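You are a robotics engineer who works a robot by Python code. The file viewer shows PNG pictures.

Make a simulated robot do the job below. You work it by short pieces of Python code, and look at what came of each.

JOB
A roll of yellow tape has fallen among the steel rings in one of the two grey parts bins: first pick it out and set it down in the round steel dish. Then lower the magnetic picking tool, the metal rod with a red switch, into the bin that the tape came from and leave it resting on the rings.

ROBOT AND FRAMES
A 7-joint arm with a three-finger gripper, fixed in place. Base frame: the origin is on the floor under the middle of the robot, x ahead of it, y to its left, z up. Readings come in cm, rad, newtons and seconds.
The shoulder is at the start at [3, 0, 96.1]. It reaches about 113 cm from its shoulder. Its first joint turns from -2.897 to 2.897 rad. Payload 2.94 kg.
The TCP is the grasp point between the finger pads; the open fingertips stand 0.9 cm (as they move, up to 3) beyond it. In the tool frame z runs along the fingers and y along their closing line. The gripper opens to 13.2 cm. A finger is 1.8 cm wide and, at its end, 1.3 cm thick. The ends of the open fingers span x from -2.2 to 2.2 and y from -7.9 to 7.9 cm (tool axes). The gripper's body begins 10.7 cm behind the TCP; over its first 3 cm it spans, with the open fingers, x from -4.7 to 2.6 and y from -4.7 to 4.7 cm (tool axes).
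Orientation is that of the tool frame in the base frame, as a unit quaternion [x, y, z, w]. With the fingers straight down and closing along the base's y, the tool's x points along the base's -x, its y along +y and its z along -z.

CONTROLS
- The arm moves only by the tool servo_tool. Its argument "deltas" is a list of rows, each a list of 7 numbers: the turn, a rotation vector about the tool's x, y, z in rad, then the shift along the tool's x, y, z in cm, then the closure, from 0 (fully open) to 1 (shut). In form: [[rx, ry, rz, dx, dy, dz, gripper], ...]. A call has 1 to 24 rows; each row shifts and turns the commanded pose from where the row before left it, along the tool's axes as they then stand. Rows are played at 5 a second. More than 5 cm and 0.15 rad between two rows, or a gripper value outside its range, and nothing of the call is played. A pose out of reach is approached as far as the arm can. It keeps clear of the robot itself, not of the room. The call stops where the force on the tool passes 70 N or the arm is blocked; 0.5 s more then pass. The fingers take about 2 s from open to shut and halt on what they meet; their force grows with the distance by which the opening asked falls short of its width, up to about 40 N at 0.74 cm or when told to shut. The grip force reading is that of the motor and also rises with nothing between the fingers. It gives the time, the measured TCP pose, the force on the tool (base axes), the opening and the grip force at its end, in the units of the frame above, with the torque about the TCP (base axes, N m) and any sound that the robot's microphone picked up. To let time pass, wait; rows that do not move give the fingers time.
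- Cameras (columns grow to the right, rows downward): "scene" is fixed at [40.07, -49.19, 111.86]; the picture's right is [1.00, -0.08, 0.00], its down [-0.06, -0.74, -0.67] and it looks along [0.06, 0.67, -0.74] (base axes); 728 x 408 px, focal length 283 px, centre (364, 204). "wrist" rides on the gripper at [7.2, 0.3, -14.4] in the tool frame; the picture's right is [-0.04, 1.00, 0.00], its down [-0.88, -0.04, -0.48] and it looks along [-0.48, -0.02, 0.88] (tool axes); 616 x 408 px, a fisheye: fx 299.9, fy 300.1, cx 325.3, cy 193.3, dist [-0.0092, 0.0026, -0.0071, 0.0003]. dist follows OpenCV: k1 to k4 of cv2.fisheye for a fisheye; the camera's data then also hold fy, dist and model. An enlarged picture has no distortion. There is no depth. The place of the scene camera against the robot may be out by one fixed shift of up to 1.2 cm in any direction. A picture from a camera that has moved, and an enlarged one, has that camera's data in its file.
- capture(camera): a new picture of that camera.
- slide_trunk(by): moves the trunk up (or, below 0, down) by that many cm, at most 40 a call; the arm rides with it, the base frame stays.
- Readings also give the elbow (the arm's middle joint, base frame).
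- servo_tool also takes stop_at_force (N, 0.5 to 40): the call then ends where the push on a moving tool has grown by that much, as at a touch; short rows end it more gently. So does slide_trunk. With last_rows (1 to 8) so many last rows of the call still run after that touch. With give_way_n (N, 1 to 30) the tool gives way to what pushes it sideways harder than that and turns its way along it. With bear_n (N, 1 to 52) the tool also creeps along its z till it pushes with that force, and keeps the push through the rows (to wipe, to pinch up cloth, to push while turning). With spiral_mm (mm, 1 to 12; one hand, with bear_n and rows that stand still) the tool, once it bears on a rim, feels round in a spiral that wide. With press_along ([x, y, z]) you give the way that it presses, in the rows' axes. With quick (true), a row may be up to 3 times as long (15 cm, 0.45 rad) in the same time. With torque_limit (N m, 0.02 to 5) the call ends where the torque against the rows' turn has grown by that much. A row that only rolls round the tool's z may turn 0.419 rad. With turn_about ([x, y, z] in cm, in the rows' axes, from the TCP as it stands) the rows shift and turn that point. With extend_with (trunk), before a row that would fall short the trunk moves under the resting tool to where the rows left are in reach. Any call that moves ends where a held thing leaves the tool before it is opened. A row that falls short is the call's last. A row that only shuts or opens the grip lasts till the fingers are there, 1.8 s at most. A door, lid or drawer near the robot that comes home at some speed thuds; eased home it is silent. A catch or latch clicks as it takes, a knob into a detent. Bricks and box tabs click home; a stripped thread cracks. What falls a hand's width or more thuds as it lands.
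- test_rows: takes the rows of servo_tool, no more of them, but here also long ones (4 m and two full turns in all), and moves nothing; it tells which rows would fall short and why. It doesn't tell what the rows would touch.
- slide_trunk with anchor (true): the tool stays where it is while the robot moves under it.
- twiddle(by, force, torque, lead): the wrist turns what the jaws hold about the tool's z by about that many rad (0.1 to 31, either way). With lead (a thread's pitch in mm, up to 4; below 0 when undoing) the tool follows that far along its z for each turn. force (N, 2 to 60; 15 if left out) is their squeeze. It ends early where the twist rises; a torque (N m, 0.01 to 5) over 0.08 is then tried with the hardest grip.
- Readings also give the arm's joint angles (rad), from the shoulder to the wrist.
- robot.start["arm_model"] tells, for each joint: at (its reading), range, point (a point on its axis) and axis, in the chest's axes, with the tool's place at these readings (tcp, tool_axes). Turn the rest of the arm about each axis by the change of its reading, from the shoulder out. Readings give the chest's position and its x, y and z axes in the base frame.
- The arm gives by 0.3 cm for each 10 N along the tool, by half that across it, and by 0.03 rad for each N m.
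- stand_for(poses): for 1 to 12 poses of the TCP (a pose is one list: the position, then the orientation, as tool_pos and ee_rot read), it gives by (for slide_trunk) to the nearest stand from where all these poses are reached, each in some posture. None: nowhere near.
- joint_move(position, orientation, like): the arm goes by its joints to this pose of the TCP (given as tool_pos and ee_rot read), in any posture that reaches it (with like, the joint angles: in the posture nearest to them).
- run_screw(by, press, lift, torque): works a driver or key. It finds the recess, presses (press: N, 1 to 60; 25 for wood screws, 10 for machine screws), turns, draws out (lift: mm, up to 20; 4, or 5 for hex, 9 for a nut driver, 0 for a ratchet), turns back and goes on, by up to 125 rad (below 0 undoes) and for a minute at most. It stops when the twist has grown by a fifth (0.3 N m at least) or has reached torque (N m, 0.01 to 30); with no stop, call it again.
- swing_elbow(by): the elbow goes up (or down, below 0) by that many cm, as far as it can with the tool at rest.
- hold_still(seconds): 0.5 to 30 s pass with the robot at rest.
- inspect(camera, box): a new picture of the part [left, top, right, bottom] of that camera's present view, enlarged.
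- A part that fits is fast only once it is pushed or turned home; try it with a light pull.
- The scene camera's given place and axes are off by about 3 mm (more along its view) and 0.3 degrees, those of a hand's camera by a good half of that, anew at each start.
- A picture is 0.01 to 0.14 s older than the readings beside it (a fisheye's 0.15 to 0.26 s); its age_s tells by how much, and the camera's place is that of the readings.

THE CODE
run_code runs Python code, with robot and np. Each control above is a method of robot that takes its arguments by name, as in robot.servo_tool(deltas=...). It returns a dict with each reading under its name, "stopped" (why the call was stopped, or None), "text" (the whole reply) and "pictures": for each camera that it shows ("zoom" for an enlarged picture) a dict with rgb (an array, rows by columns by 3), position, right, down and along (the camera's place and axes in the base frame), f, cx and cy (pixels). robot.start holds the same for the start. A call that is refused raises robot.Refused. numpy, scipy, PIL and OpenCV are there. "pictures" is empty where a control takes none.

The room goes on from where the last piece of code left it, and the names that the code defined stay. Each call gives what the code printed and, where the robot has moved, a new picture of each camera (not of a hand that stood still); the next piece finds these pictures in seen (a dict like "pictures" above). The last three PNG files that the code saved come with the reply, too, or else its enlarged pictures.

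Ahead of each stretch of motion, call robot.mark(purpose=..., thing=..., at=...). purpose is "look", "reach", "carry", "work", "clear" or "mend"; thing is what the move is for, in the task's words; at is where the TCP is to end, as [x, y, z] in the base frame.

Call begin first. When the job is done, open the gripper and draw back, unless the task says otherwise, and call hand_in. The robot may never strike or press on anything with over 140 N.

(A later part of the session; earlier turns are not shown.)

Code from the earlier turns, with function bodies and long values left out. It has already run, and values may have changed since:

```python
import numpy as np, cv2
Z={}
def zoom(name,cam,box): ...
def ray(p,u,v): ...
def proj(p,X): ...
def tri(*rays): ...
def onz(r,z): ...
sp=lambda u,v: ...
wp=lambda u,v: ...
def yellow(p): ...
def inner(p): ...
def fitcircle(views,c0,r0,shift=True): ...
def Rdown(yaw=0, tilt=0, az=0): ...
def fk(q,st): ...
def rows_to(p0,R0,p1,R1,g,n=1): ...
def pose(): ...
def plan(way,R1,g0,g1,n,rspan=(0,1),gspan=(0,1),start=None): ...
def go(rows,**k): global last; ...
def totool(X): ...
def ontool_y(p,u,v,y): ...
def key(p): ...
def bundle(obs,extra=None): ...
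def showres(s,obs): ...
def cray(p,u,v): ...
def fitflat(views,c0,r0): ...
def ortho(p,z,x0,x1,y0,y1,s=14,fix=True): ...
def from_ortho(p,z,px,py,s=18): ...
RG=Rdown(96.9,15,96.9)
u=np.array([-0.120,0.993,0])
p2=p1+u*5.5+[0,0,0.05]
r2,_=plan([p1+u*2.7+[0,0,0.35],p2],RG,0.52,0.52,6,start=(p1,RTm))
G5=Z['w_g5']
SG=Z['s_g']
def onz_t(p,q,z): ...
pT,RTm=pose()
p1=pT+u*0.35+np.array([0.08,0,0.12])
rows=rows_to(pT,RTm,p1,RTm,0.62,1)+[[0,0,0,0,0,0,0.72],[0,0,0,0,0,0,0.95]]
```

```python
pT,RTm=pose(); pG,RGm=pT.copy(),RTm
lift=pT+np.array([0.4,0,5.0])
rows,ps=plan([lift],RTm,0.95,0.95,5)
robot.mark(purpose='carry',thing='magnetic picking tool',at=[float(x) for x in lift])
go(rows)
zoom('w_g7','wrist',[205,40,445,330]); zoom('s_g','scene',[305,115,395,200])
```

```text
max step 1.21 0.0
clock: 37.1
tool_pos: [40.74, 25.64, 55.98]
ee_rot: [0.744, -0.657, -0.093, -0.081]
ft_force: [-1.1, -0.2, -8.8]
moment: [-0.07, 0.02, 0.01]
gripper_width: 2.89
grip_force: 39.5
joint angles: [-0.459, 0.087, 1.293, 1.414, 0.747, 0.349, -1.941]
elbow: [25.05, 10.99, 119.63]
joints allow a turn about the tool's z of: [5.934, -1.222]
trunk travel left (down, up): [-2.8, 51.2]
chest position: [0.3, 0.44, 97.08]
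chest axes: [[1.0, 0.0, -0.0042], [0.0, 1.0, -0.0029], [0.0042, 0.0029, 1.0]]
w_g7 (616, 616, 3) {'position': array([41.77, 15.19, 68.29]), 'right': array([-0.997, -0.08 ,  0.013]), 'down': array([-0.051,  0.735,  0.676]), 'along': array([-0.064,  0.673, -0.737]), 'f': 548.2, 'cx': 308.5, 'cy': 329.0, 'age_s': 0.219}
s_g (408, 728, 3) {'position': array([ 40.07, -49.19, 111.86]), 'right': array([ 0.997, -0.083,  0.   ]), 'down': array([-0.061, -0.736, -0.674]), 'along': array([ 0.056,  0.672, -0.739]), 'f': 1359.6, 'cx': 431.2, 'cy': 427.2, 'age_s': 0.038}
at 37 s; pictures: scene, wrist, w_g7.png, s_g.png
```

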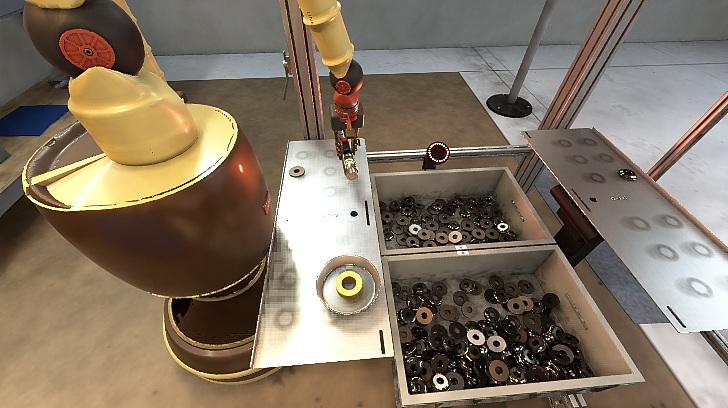

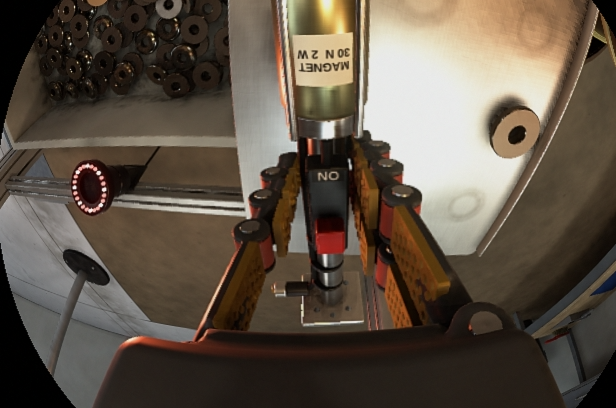

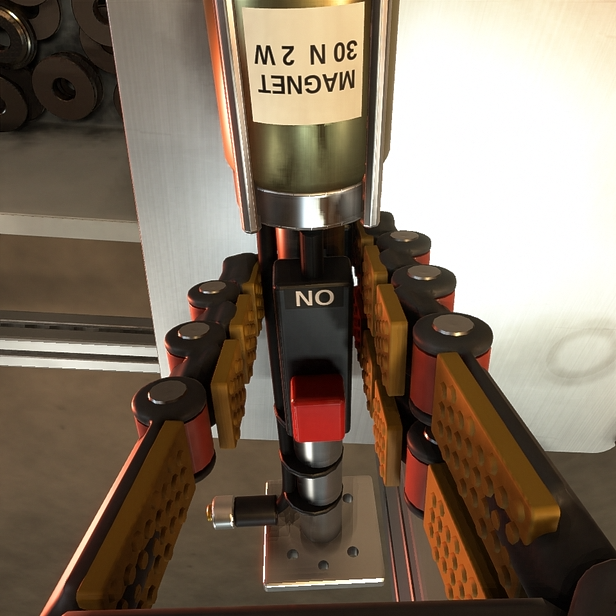

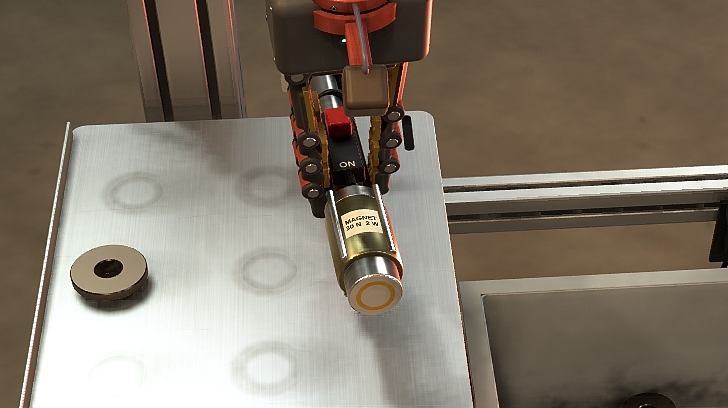

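```python
pT,RTm=pose()
RP=Rdown(-4,15,-4)
land=np.array([76.6,21.05,22.42]); above=land+np.array([-0.2,0,3.5])
rows,ps=plan([[52,24,57.5],[65,22,54],[73.8,21.2,42],above],RP,0.95,0.95,24,rspan=(0,0.7))
loc={k:RG.inv().apply(v) for k,v in {'tip':u*-11.1+[0,0,-3.92],'plate':u*14.4+[0,0,-3.92]}.items()}
for p,Rn in ps: print(p.round(1),*[(p+Rn.apply(v)).round(1) for v in loc.values()])
tr=robot.test_rows(deltas=rows)['text']; print(tr)
tr2=robot.test_rows(deltas=rows_to(pT,RTm,[68,21,52],RP,0.95,8)+rows_to([68,21,52],RP,land-[0,0,0.7],RP,0.95,10))['text']; print(tr2)
if tr.startswith('every') and tr2.startswith('every'):
    robot.mark(purpose='carry',thing='magnetic picking tool',at=[float(x) for x in above])
    go(rows)
    zoom('w_g8','wrist',[185,10,465,330]); zoom('s_g','scene',[385,175,505,255])
```

```text
max step 2.85 0.126
[41.3 25.6 56.2] [42.4 14.5 52.4] [39.9 39.8 52. ]
[42.4 25.4 56.5] [42.9 14.3 52.7] [41.8 39.7 52.3]
[44.1 25.2 56.8] [43.7 14.  53. ] [44.5 39.5 52.7]
[46.2 24.8 57.2] [44.8 13.8 53.4] [48.1 39.1 53.1]
[49.  24.5 57.4] [46.2 13.7 53.6] [52.5 38.4 53.3]
[51.8 24.  57.5] [47.7 13.7 53.7] [57.1 37.4 53.4]
[54.6 23.6 57.3] [49.2 13.8 53.5] [61.5 36.2 53.3]
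[57.4 23.1 56.8] [50.8 14.1 53. ] [65.8 34.7 52.8]
[60.1 22.7 56.1] [52.4 14.6 52.2] [69.9 33.1 52. ]
[62.7 22.3 55.1] [54.1 15.2 51.2] [73.8 31.4 51.1]
[65.3 22.  53.9] [55.9 16.  50. ] [77.5 29.6 49.9]
[67.5 21.7 52.1] [57.4 17.1 48.3] [80.6 27.8 48.2]
[69.4 21.6 50. ] [58.9 18.2 46.2] [83.2 25.9 46.1]
[71.1 21.4 47.7] [60.2 19.4 43.8] [85.3 24.  43.8]
[72.5 21.3 45.3] [61.4 20.7 41.3] [86.9 22.1 41.3]
[73.6 21.2 42.6] [62.5 22.  38.7] [88.  20.2 38.7]
[74.4 21.2 39.9] [63.3 21.9 36. ] [88.7 20.2 36. ]
[75.1 21.1 37.1] [64.  21.9 33.2] [89.4 20.1 33.2]
[75.6 21.1 34.3] [64.5 21.9 30.4] [90.  20.1 30.4]
[76.  21.1 31.6] [65.  21.8 27.7] [90.4 20.1 27.7]
[76.3 21.1 29.4] [65.2 21.8 25.5] [90.6 20.1 25.5]
[76.4 21.1 27.7] [65.3 21.8 23.8] [90.7 20.  23.8]
[76.4 21.1 26.5] [65.3 21.8 22.6] [90.8 20.  22.6]
[76.4 21.  25.9] [65.3 21.8 22. ] [90.8 20.  22. ]
every row is in reach
every row is in reach
clock: 42.3
tool_pos: [76.44, 21.07, 25.91]
ee_rot: [0.035, 0.99, -0.004, 0.134]
ft_force: [0.2, -0.4, -8.2]
moment: [-0.01, 0.03, 0.03]
gripper_width: 2.89
grip_force: 39.7
joint angles: [-0.312, 1.632, 0.291, 0.593, -0.262, 0.379, 0.616]
elbow: [42.82, 12.81, 83.78]
joints allow a turn about the tool's z of: [2.443, -3.491]
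trunk travel left (down, up): [-2.8, 51.2]
chest position: [0.75, 0.21, 96.33]
chest axes: [[1.0, 0.0, -0.0076], [0.0, 1.0, -0.0031], [0.0076, 0.0031, 1.0]]
w_g8 (616, 616, 3) {'position': array([65.84, 22.17, 37.95]), 'right': array([0.113, 0.994, 0.014]), 'down': array([ 0.718, -0.092,  0.69 ]), 'along': array([ 0.687, -0.068, -0.724]), 'f': 469.3, 'cx': 308.5, 'cy': 364.0, 'age_s': 0.221}
s_g (408, 728, 3) {'position': array([ 40.07, -49.19, 111.86]), 'right': array([ 0.997, -0.083,  0.   ]), 'down': array([-0.061, -0.736, -0.674]), 'along': array([ 0.056,  0.672, -0.739]), 'f': 1444.6, 'cx': -49.1, 'cy': 147.9, 'age_s': 0.04}
at 42 s; pictures: scene, wrist, w_g8.png, s_g.png
```

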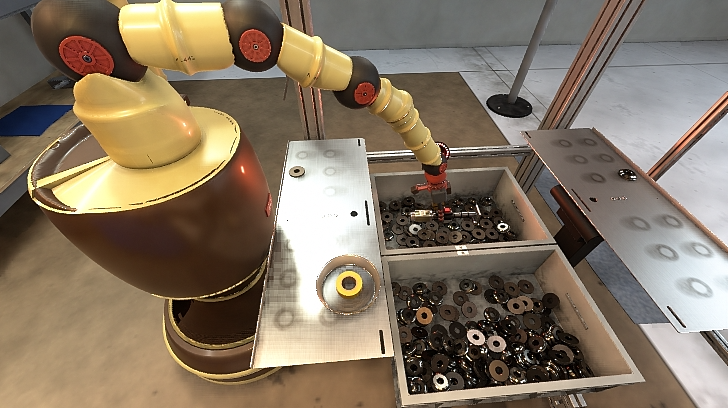

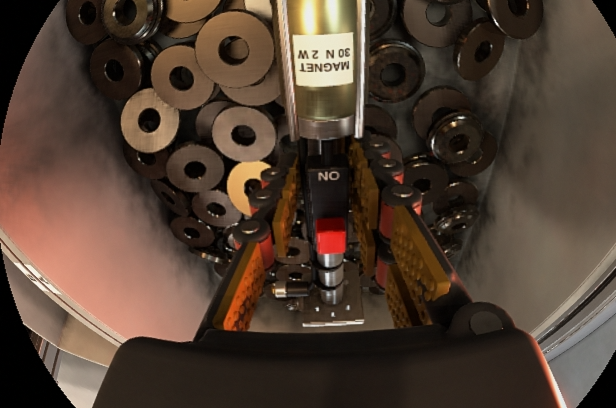

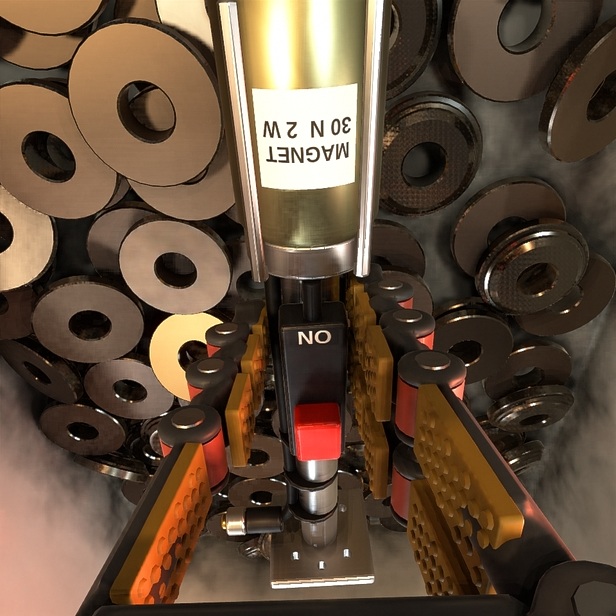

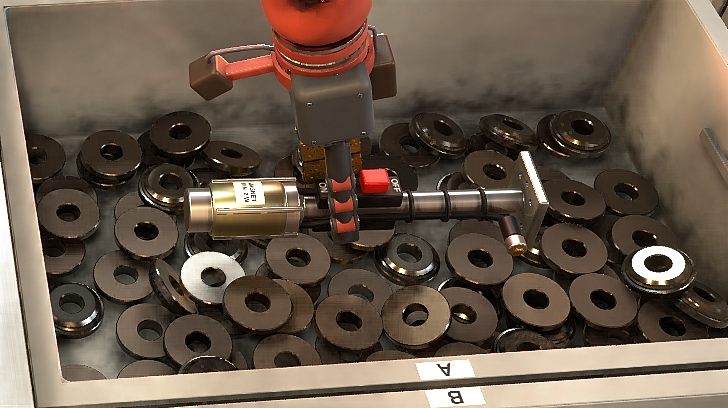

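```python
SG=Z['s_g']
print('plate low near corner',onz(cray(SG,528,249),22.0),'top far',onz(cray(SG,524,152),27.6),'tip',onz(cray(SG,187,210),24.1))
pT,RTm=pose()
end=np.array([76.45,21.05,21.8])
mid=np.array([76.45,21.05,23.2])
rows=rows_to(pT,RTm,mid,RTm,0.95,6)+rows_to(mid,RTm,end,RTm,0.95,9)
print(robot.test_rows(deltas=rows)['text'])
robot.mark(purpose='carry',thing='magnetic picking tool',at=[76.45,21.05,22.4])
go(rows,stop_at_force=7.5)
zoom('w_g9','wrist',[185,10,465,330]); zoom('s_g','scene',[395,190,495,246])
```

```text
plate low near corner [91.76 17.73 22.  ] top far [91.62 23.05 27.6 ] tip [65.01 22.11 24.1 ]
every row is in reach
clock: 46.0
tool_pos: [76.35, 21.04, 21.81]
ee_rot: [0.035, 0.99, -0.004, 0.134]
ft_force: [0.1, 0.3, -6.7]
moment: [0.04, -0.05, -0.02]
gripper_width: 2.91
grip_force: 39.6
joint angles: [-0.312, 1.81, 0.194, 0.463, -0.232, 0.429, 0.585]
elbow: [41.61, 12.36, 77.98]
joints allow a turn about the tool's z of: [2.443, -3.491]
trunk travel left (down, up): [-2.9, 51.1]
chest position: [0.73, 0.2, 96.32]
chest axes: [[1.0, 0.0, -0.0074], [0.0, 1.0, -0.003], [0.0074, 0.003, 1.0]]
stopped in row 15: the force on the tool changed by as much as was asked; the commanded pose now lies on the row's line, as far along as the tool got
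w_g9 (616, 616, 3) {'position': array([65.73, 21.99, 33.95]), 'right': array([0.113, 0.994, 0.014]), 'down': array([ 0.718, -0.091,  0.69 ]), 'along': array([ 0.686, -0.068, -0.724]), 'f': 469.3, 'cx': 308.5, 'cy': 364.0, 'age_s': 0.217}
s_g (408, 728, 3) {'position': array([ 40.07, -49.19, 111.86]), 'right': array([ 0.997, -0.083,  0.   ]), 'down': array([-0.061, -0.736, -0.674]), 'along': array([ 0.056,  0.672, -0.739]), 'f': 2062.1, 'cx': -225.7, 'cy': 102.1, 'age_s': 0.036}
at 46 s; pictures: scene, wrist, w_g9.png, s_g.png
```

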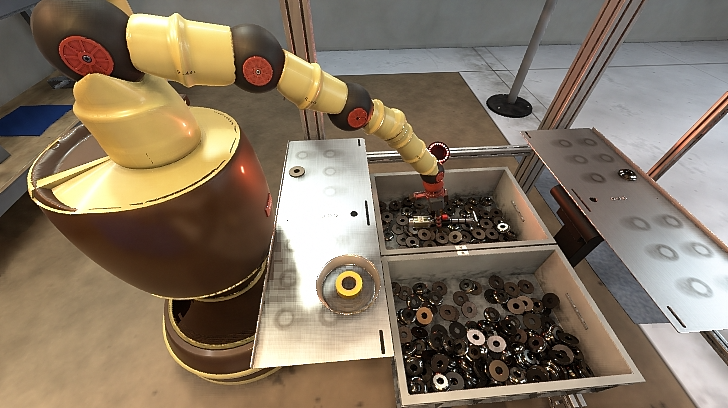

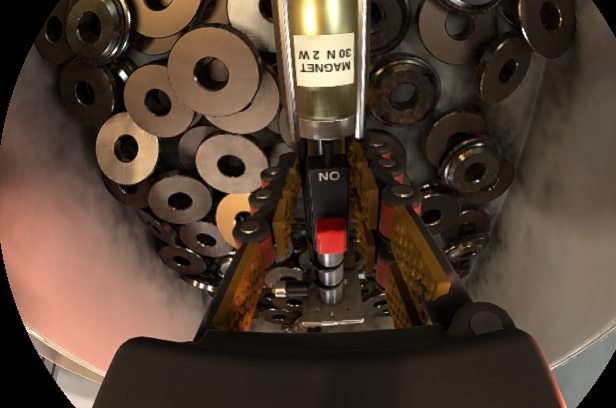

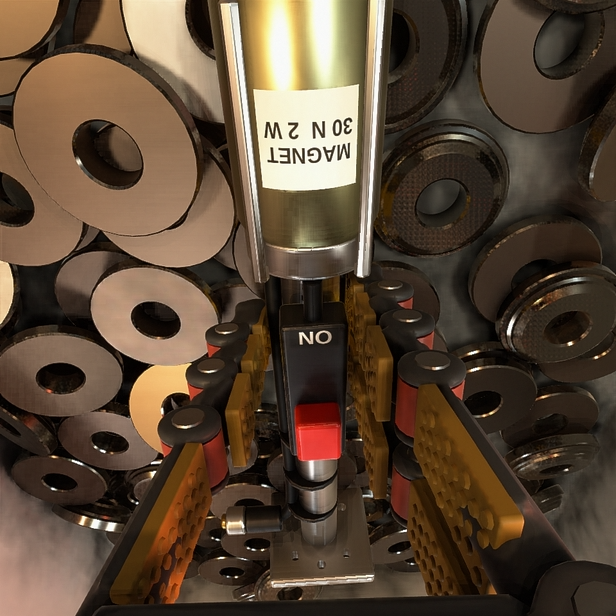

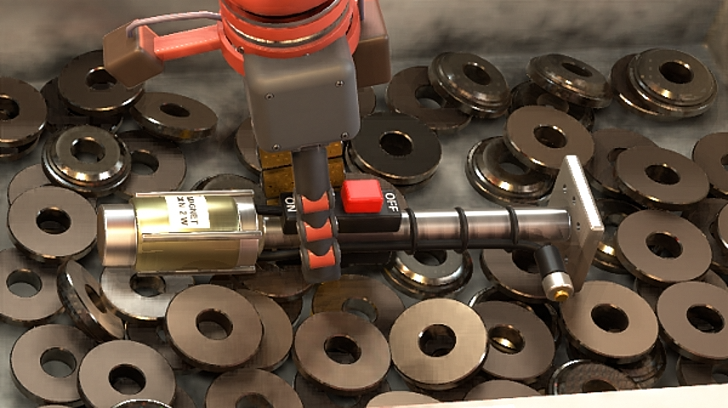

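```python
pT,RTm=pose()
rows=rows_to(pT,RTm,pT+[0,0,-0.25],RTm,0.95,2)+[[0,0,0,0,0,0,0.95]]*2
robot.mark(purpose='carry',thing='magnetic picking tool',at=[float(x) for x in pT+[0,0,-0.25]])
go(rows)
zoom('w_g10','wrist',[185,10,465,330]); zoom('s_g','scene',[395,190,495,246])
```

```text
clock: 46.9
tool_pos: [76.38, 21.06, 21.79]
ee_rot: [0.036, 0.99, -0.003, 0.134]
ft_force: [-1.5, -1.7, -0.9]
mean force: [-1.63, -1.72, -1.89]
moment: [-0.02, -0.04, -0.02]
gripper_width: 2.91
grip_force: 39.3
joint angles: [-0.314, 1.819, 0.188, 0.456, -0.234, 0.435, 0.586]
elbow: [41.12, 12.32, 78.08]
joints allow a turn about the tool's z of: [2.443, -3.491]
trunk travel left (down, up): [-2.9, 51.1]
chest position: [0.64, 0.24, 96.4]
chest axes: [[1.0, -0.0001, -0.0065], [0.0001, 1.0, -0.0028], [0.0065, 0.0028, 1.0]]
w_g10 (616, 616, 3) {'position': array([65.74, 22.03, 33.92]), 'right': array([0.113, 0.994, 0.013]), 'down': array([ 0.717, -0.091,  0.691]), 'along': array([ 0.687, -0.069, -0.723]), 'f': 469.3, 'cx': 308.5, 'cy': 364.0, 'age_s': 0.208}
s_g (408, 728, 3) {'position': array([ 40.07, -49.19, 111.86]), 'right': array([ 0.997, -0.083,  0.   ]), 'down': array([-0.061, -0.736, -0.674]), 'along': array([ 0.056,  0.672, -0.739]), 'f': 2062.1, 'cx': -225.7, 'cy': 102.1, 'age_s': 0.027}
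at 47 s; pictures: scene, wrist, w_g10.png, s_g.png
```

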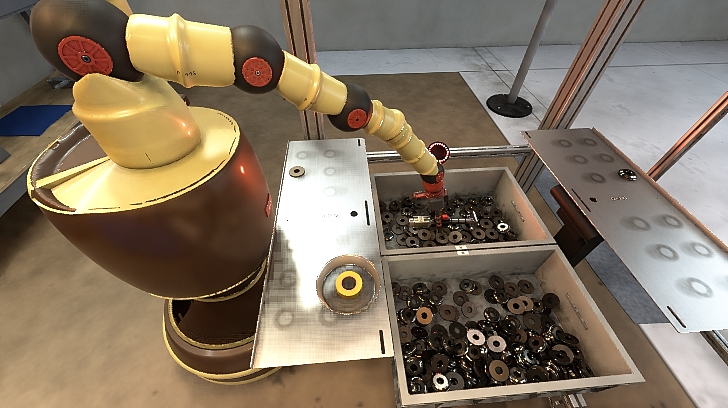

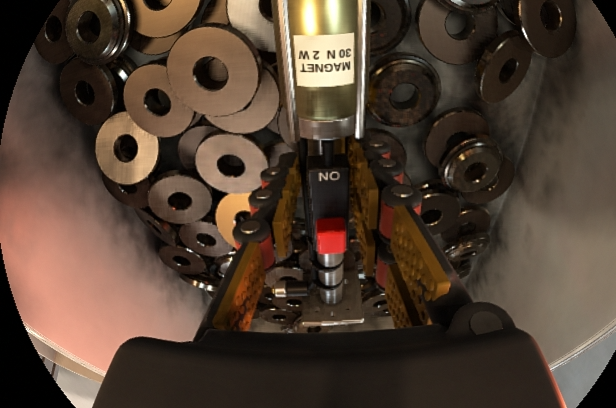

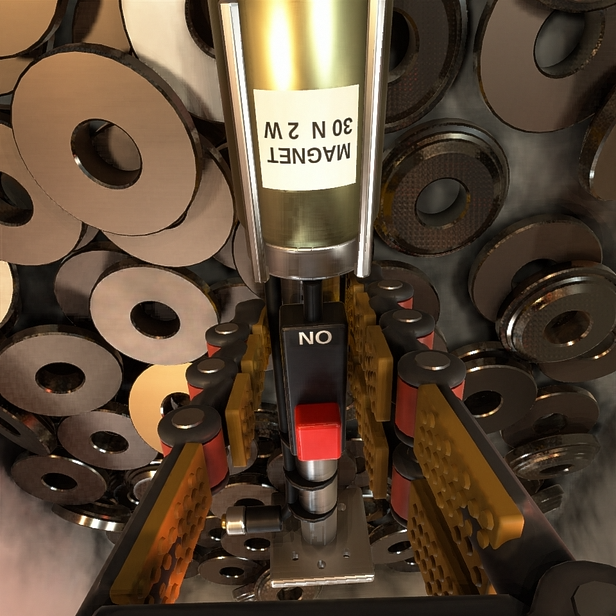

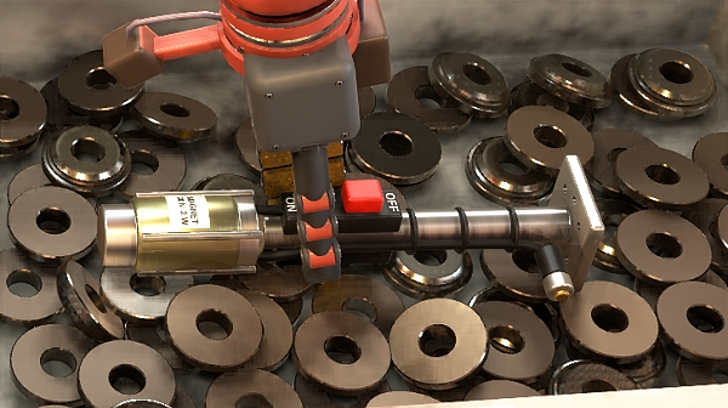

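```python
pT,RTm=pose()
robot.mark(purpose='clear',thing='magnetic picking tool',at=[float(x) for x in pT])
go([[0,0,0,0,0,0,0.56]])
zoom('w_g11','wrist',[185,10,465,330]); zoom('s_g','scene',[395,190,495,246])
```

```text
clock: 49.4
tool_pos: [76.35, 21.11, 22.05]
ee_rot: [0.035, 0.991, -0.004, 0.131]
ft_force: [-0.6, 0.1, -0.9]
mean force: [-0.19, -0.09, -1.93]
moment: [0.0, 0.03, 0.03]
gripper_width: 5.78
grip_force: 0.1
joint angles: [-0.314, 1.81, 0.192, 0.463, -0.232, 0.435, 0.585]
elbow: [41.11, 12.47, 78.37]
joints allow a turn about the tool's z of: [2.443, -3.491]
trunk travel left (down, up): [-2.9, 51.1]
chest position: [0.63, 0.24, 96.4]
chest axes: [[1.0, 0.0, -0.0064], [0.0, 1.0, -0.0028], [0.0064, 0.0028, 1.0]]
w_g11 (616, 616, 3) {'position': array([65.59, 22.07, 34.2 ]), 'right': array([0.112, 0.994, 0.012]), 'down': array([ 0.72 , -0.089,  0.688]), 'along': array([ 0.684, -0.068, -0.726]), 'f': 469.3, 'cx': 308.5, 'cy': 364.0, 'age_s': 0.234}
s_g (408, 728, 3) {'position': array([ 40.07, -49.19, 111.86]), 'right': array([ 0.997, -0.083,  0.   ]), 'down': array([-0.061, -0.736, -0.674]), 'along': array([ 0.056,  0.672, -0.739]), 'f': 2062.1, 'cx': -225.7, 'cy': 102.1, 'age_s': 0.02}
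at 49 s; pictures: scene, wrist, w_g11.png, s_g.png
```

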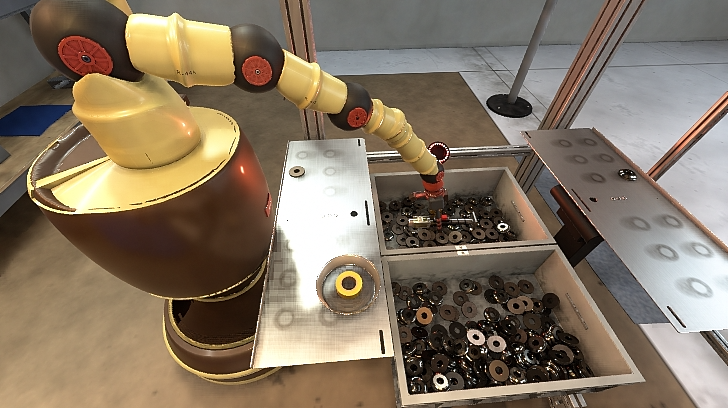

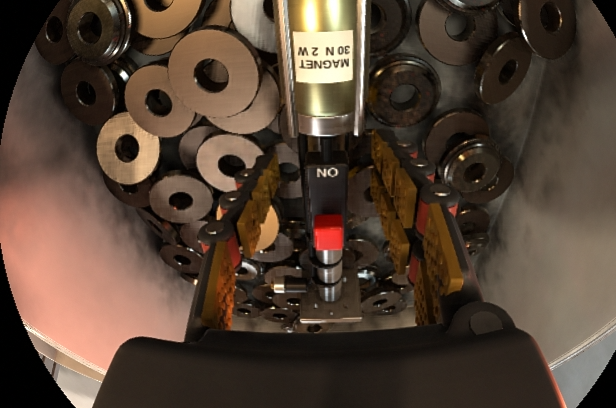

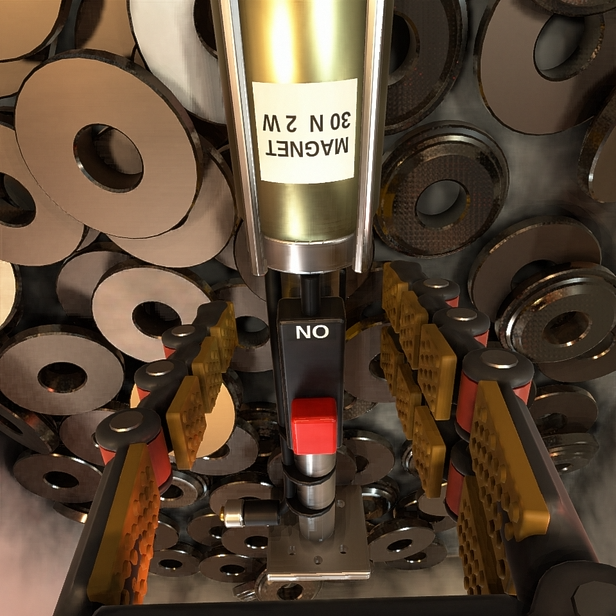

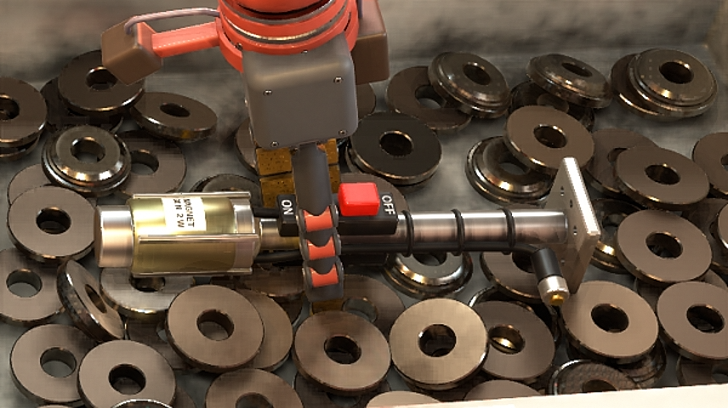

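```python
pT,RTm=pose()
out=np.array([71.0,19.5,50.0])
rows,ps=plan([pT+[-0.8,0,8],out],RTm,0.56,0.0,12,gspan=(0.15,1.0))
tr=robot.test_rows(deltas=rows)['text']; print(tr)
if tr.startswith('every'):
    robot.mark(purpose='clear',thing='magnetic picking tool',at=[float(x) for x in out])
    go(rows)
    zoom('f_bin','scene',[385,185,505,253]); zoom('f_dish','scene',[300,250,400,322]); zoom('f_w','wrist',[225,30,425,260])
```

```text
max step 2.86 0.0
every row is in reach
clock: 52.8
tool_pos: [71.22, 19.47, 49.79]
ee_rot: [0.035, 0.991, -0.005, 0.129]
ft_force: [-1.2, -0.2, -0.9]
moment: [0.0, 0.03, 0.0]
gripper_width: 13.18
grip_force: 0.1
joint angles: [-0.312, 0.866, 0.572, 1.18, -0.333, 0.291, 0.689]
elbow: [41.08, 11.99, 110.19]
joints allow a turn about the tool's z of: [2.443, -3.665]
trunk travel left (down, up): [-2.9, 51.1]
chest position: [0.59, 0.23, 96.4]
chest axes: [[1.0, 0.0, -0.006], [0.0, 1.0, -0.0026], [0.006, 0.0026, 1.0]]
f_bin (408, 728, 3) {'position': array([ 40.07, -49.19, 111.86]), 'right': array([ 0.997, -0.083,  0.   ]), 'down': array([-0.061, -0.736, -0.674]), 'along': array([ 0.056,  0.672, -0.739]), 'f': 1699.5, 'cx': -122.0, 'cy': 114.0, 'age_s': 0.043}
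f_dish (408, 728, 3) {'position': array([ 40.07, -49.19, 111.86]), 'right': array([ 0.997, -0.083,  0.   ]), 'down': array([-0.061, -0.736, -0.674]), 'along': array([ 0.056,  0.672, -0.739]), 'f': 1605.1, 'cx': 443.3, 'cy': -260.7, 'age_s': 0.043}
f_w (616, 616, 3) {'position': array([60.66, 20.43, 61.82]), 'right': array([0.107, 0.994, 0.011]), 'down': array([ 0.724, -0.086,  0.684]), 'along': array([ 0.681, -0.065, -0.729]), 'f': 707.1, 'cx': 308.8, 'cy': 449.4, 'age_s': 0.224}
at 53 s; pictures: scene, wrist, f_bin.png, f_dish.png, f_w.png
```

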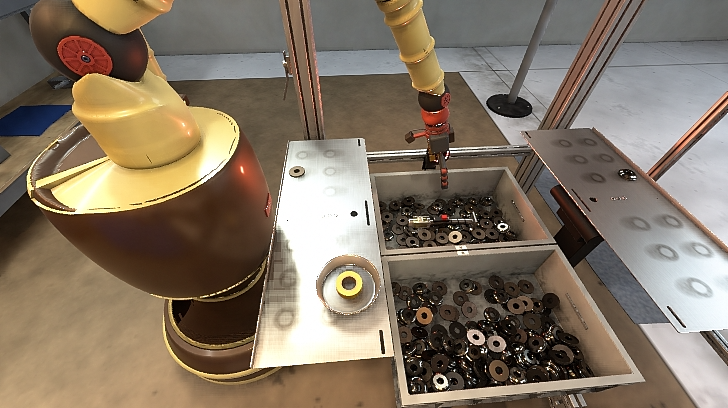

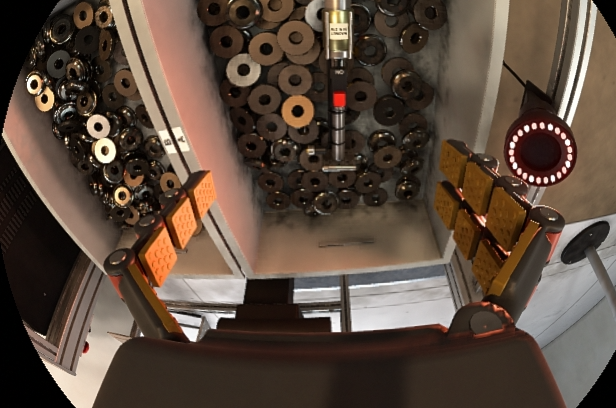

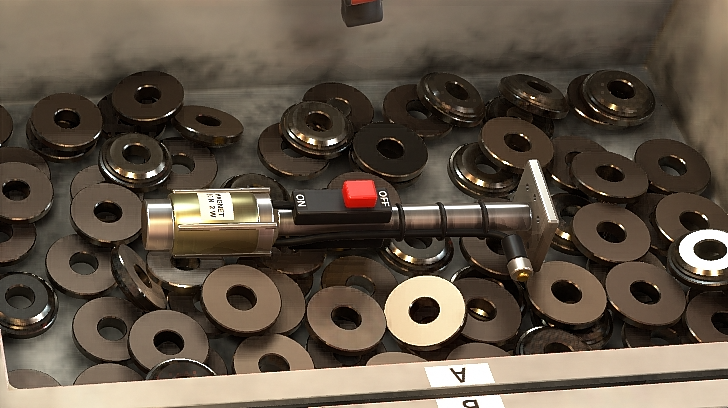

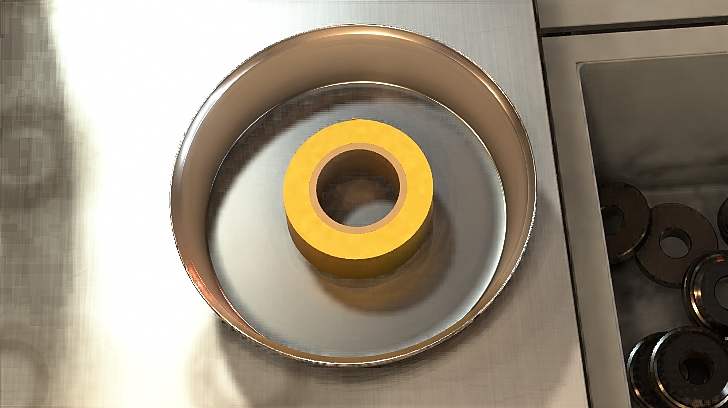

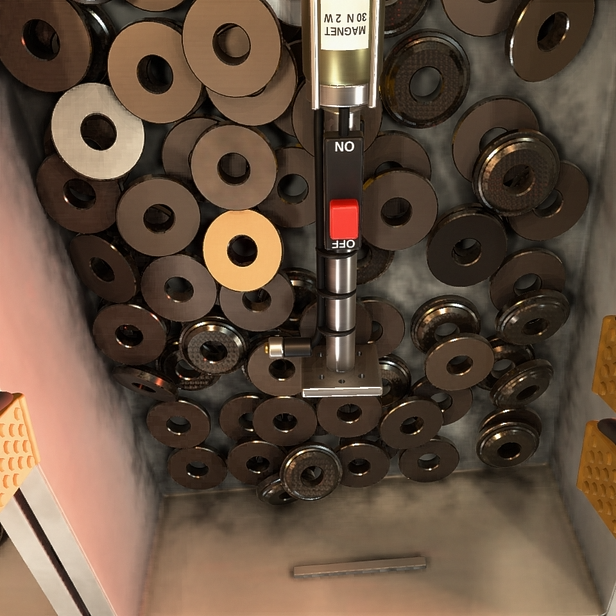

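Request:
hand_in()

```text
Handed in.
```

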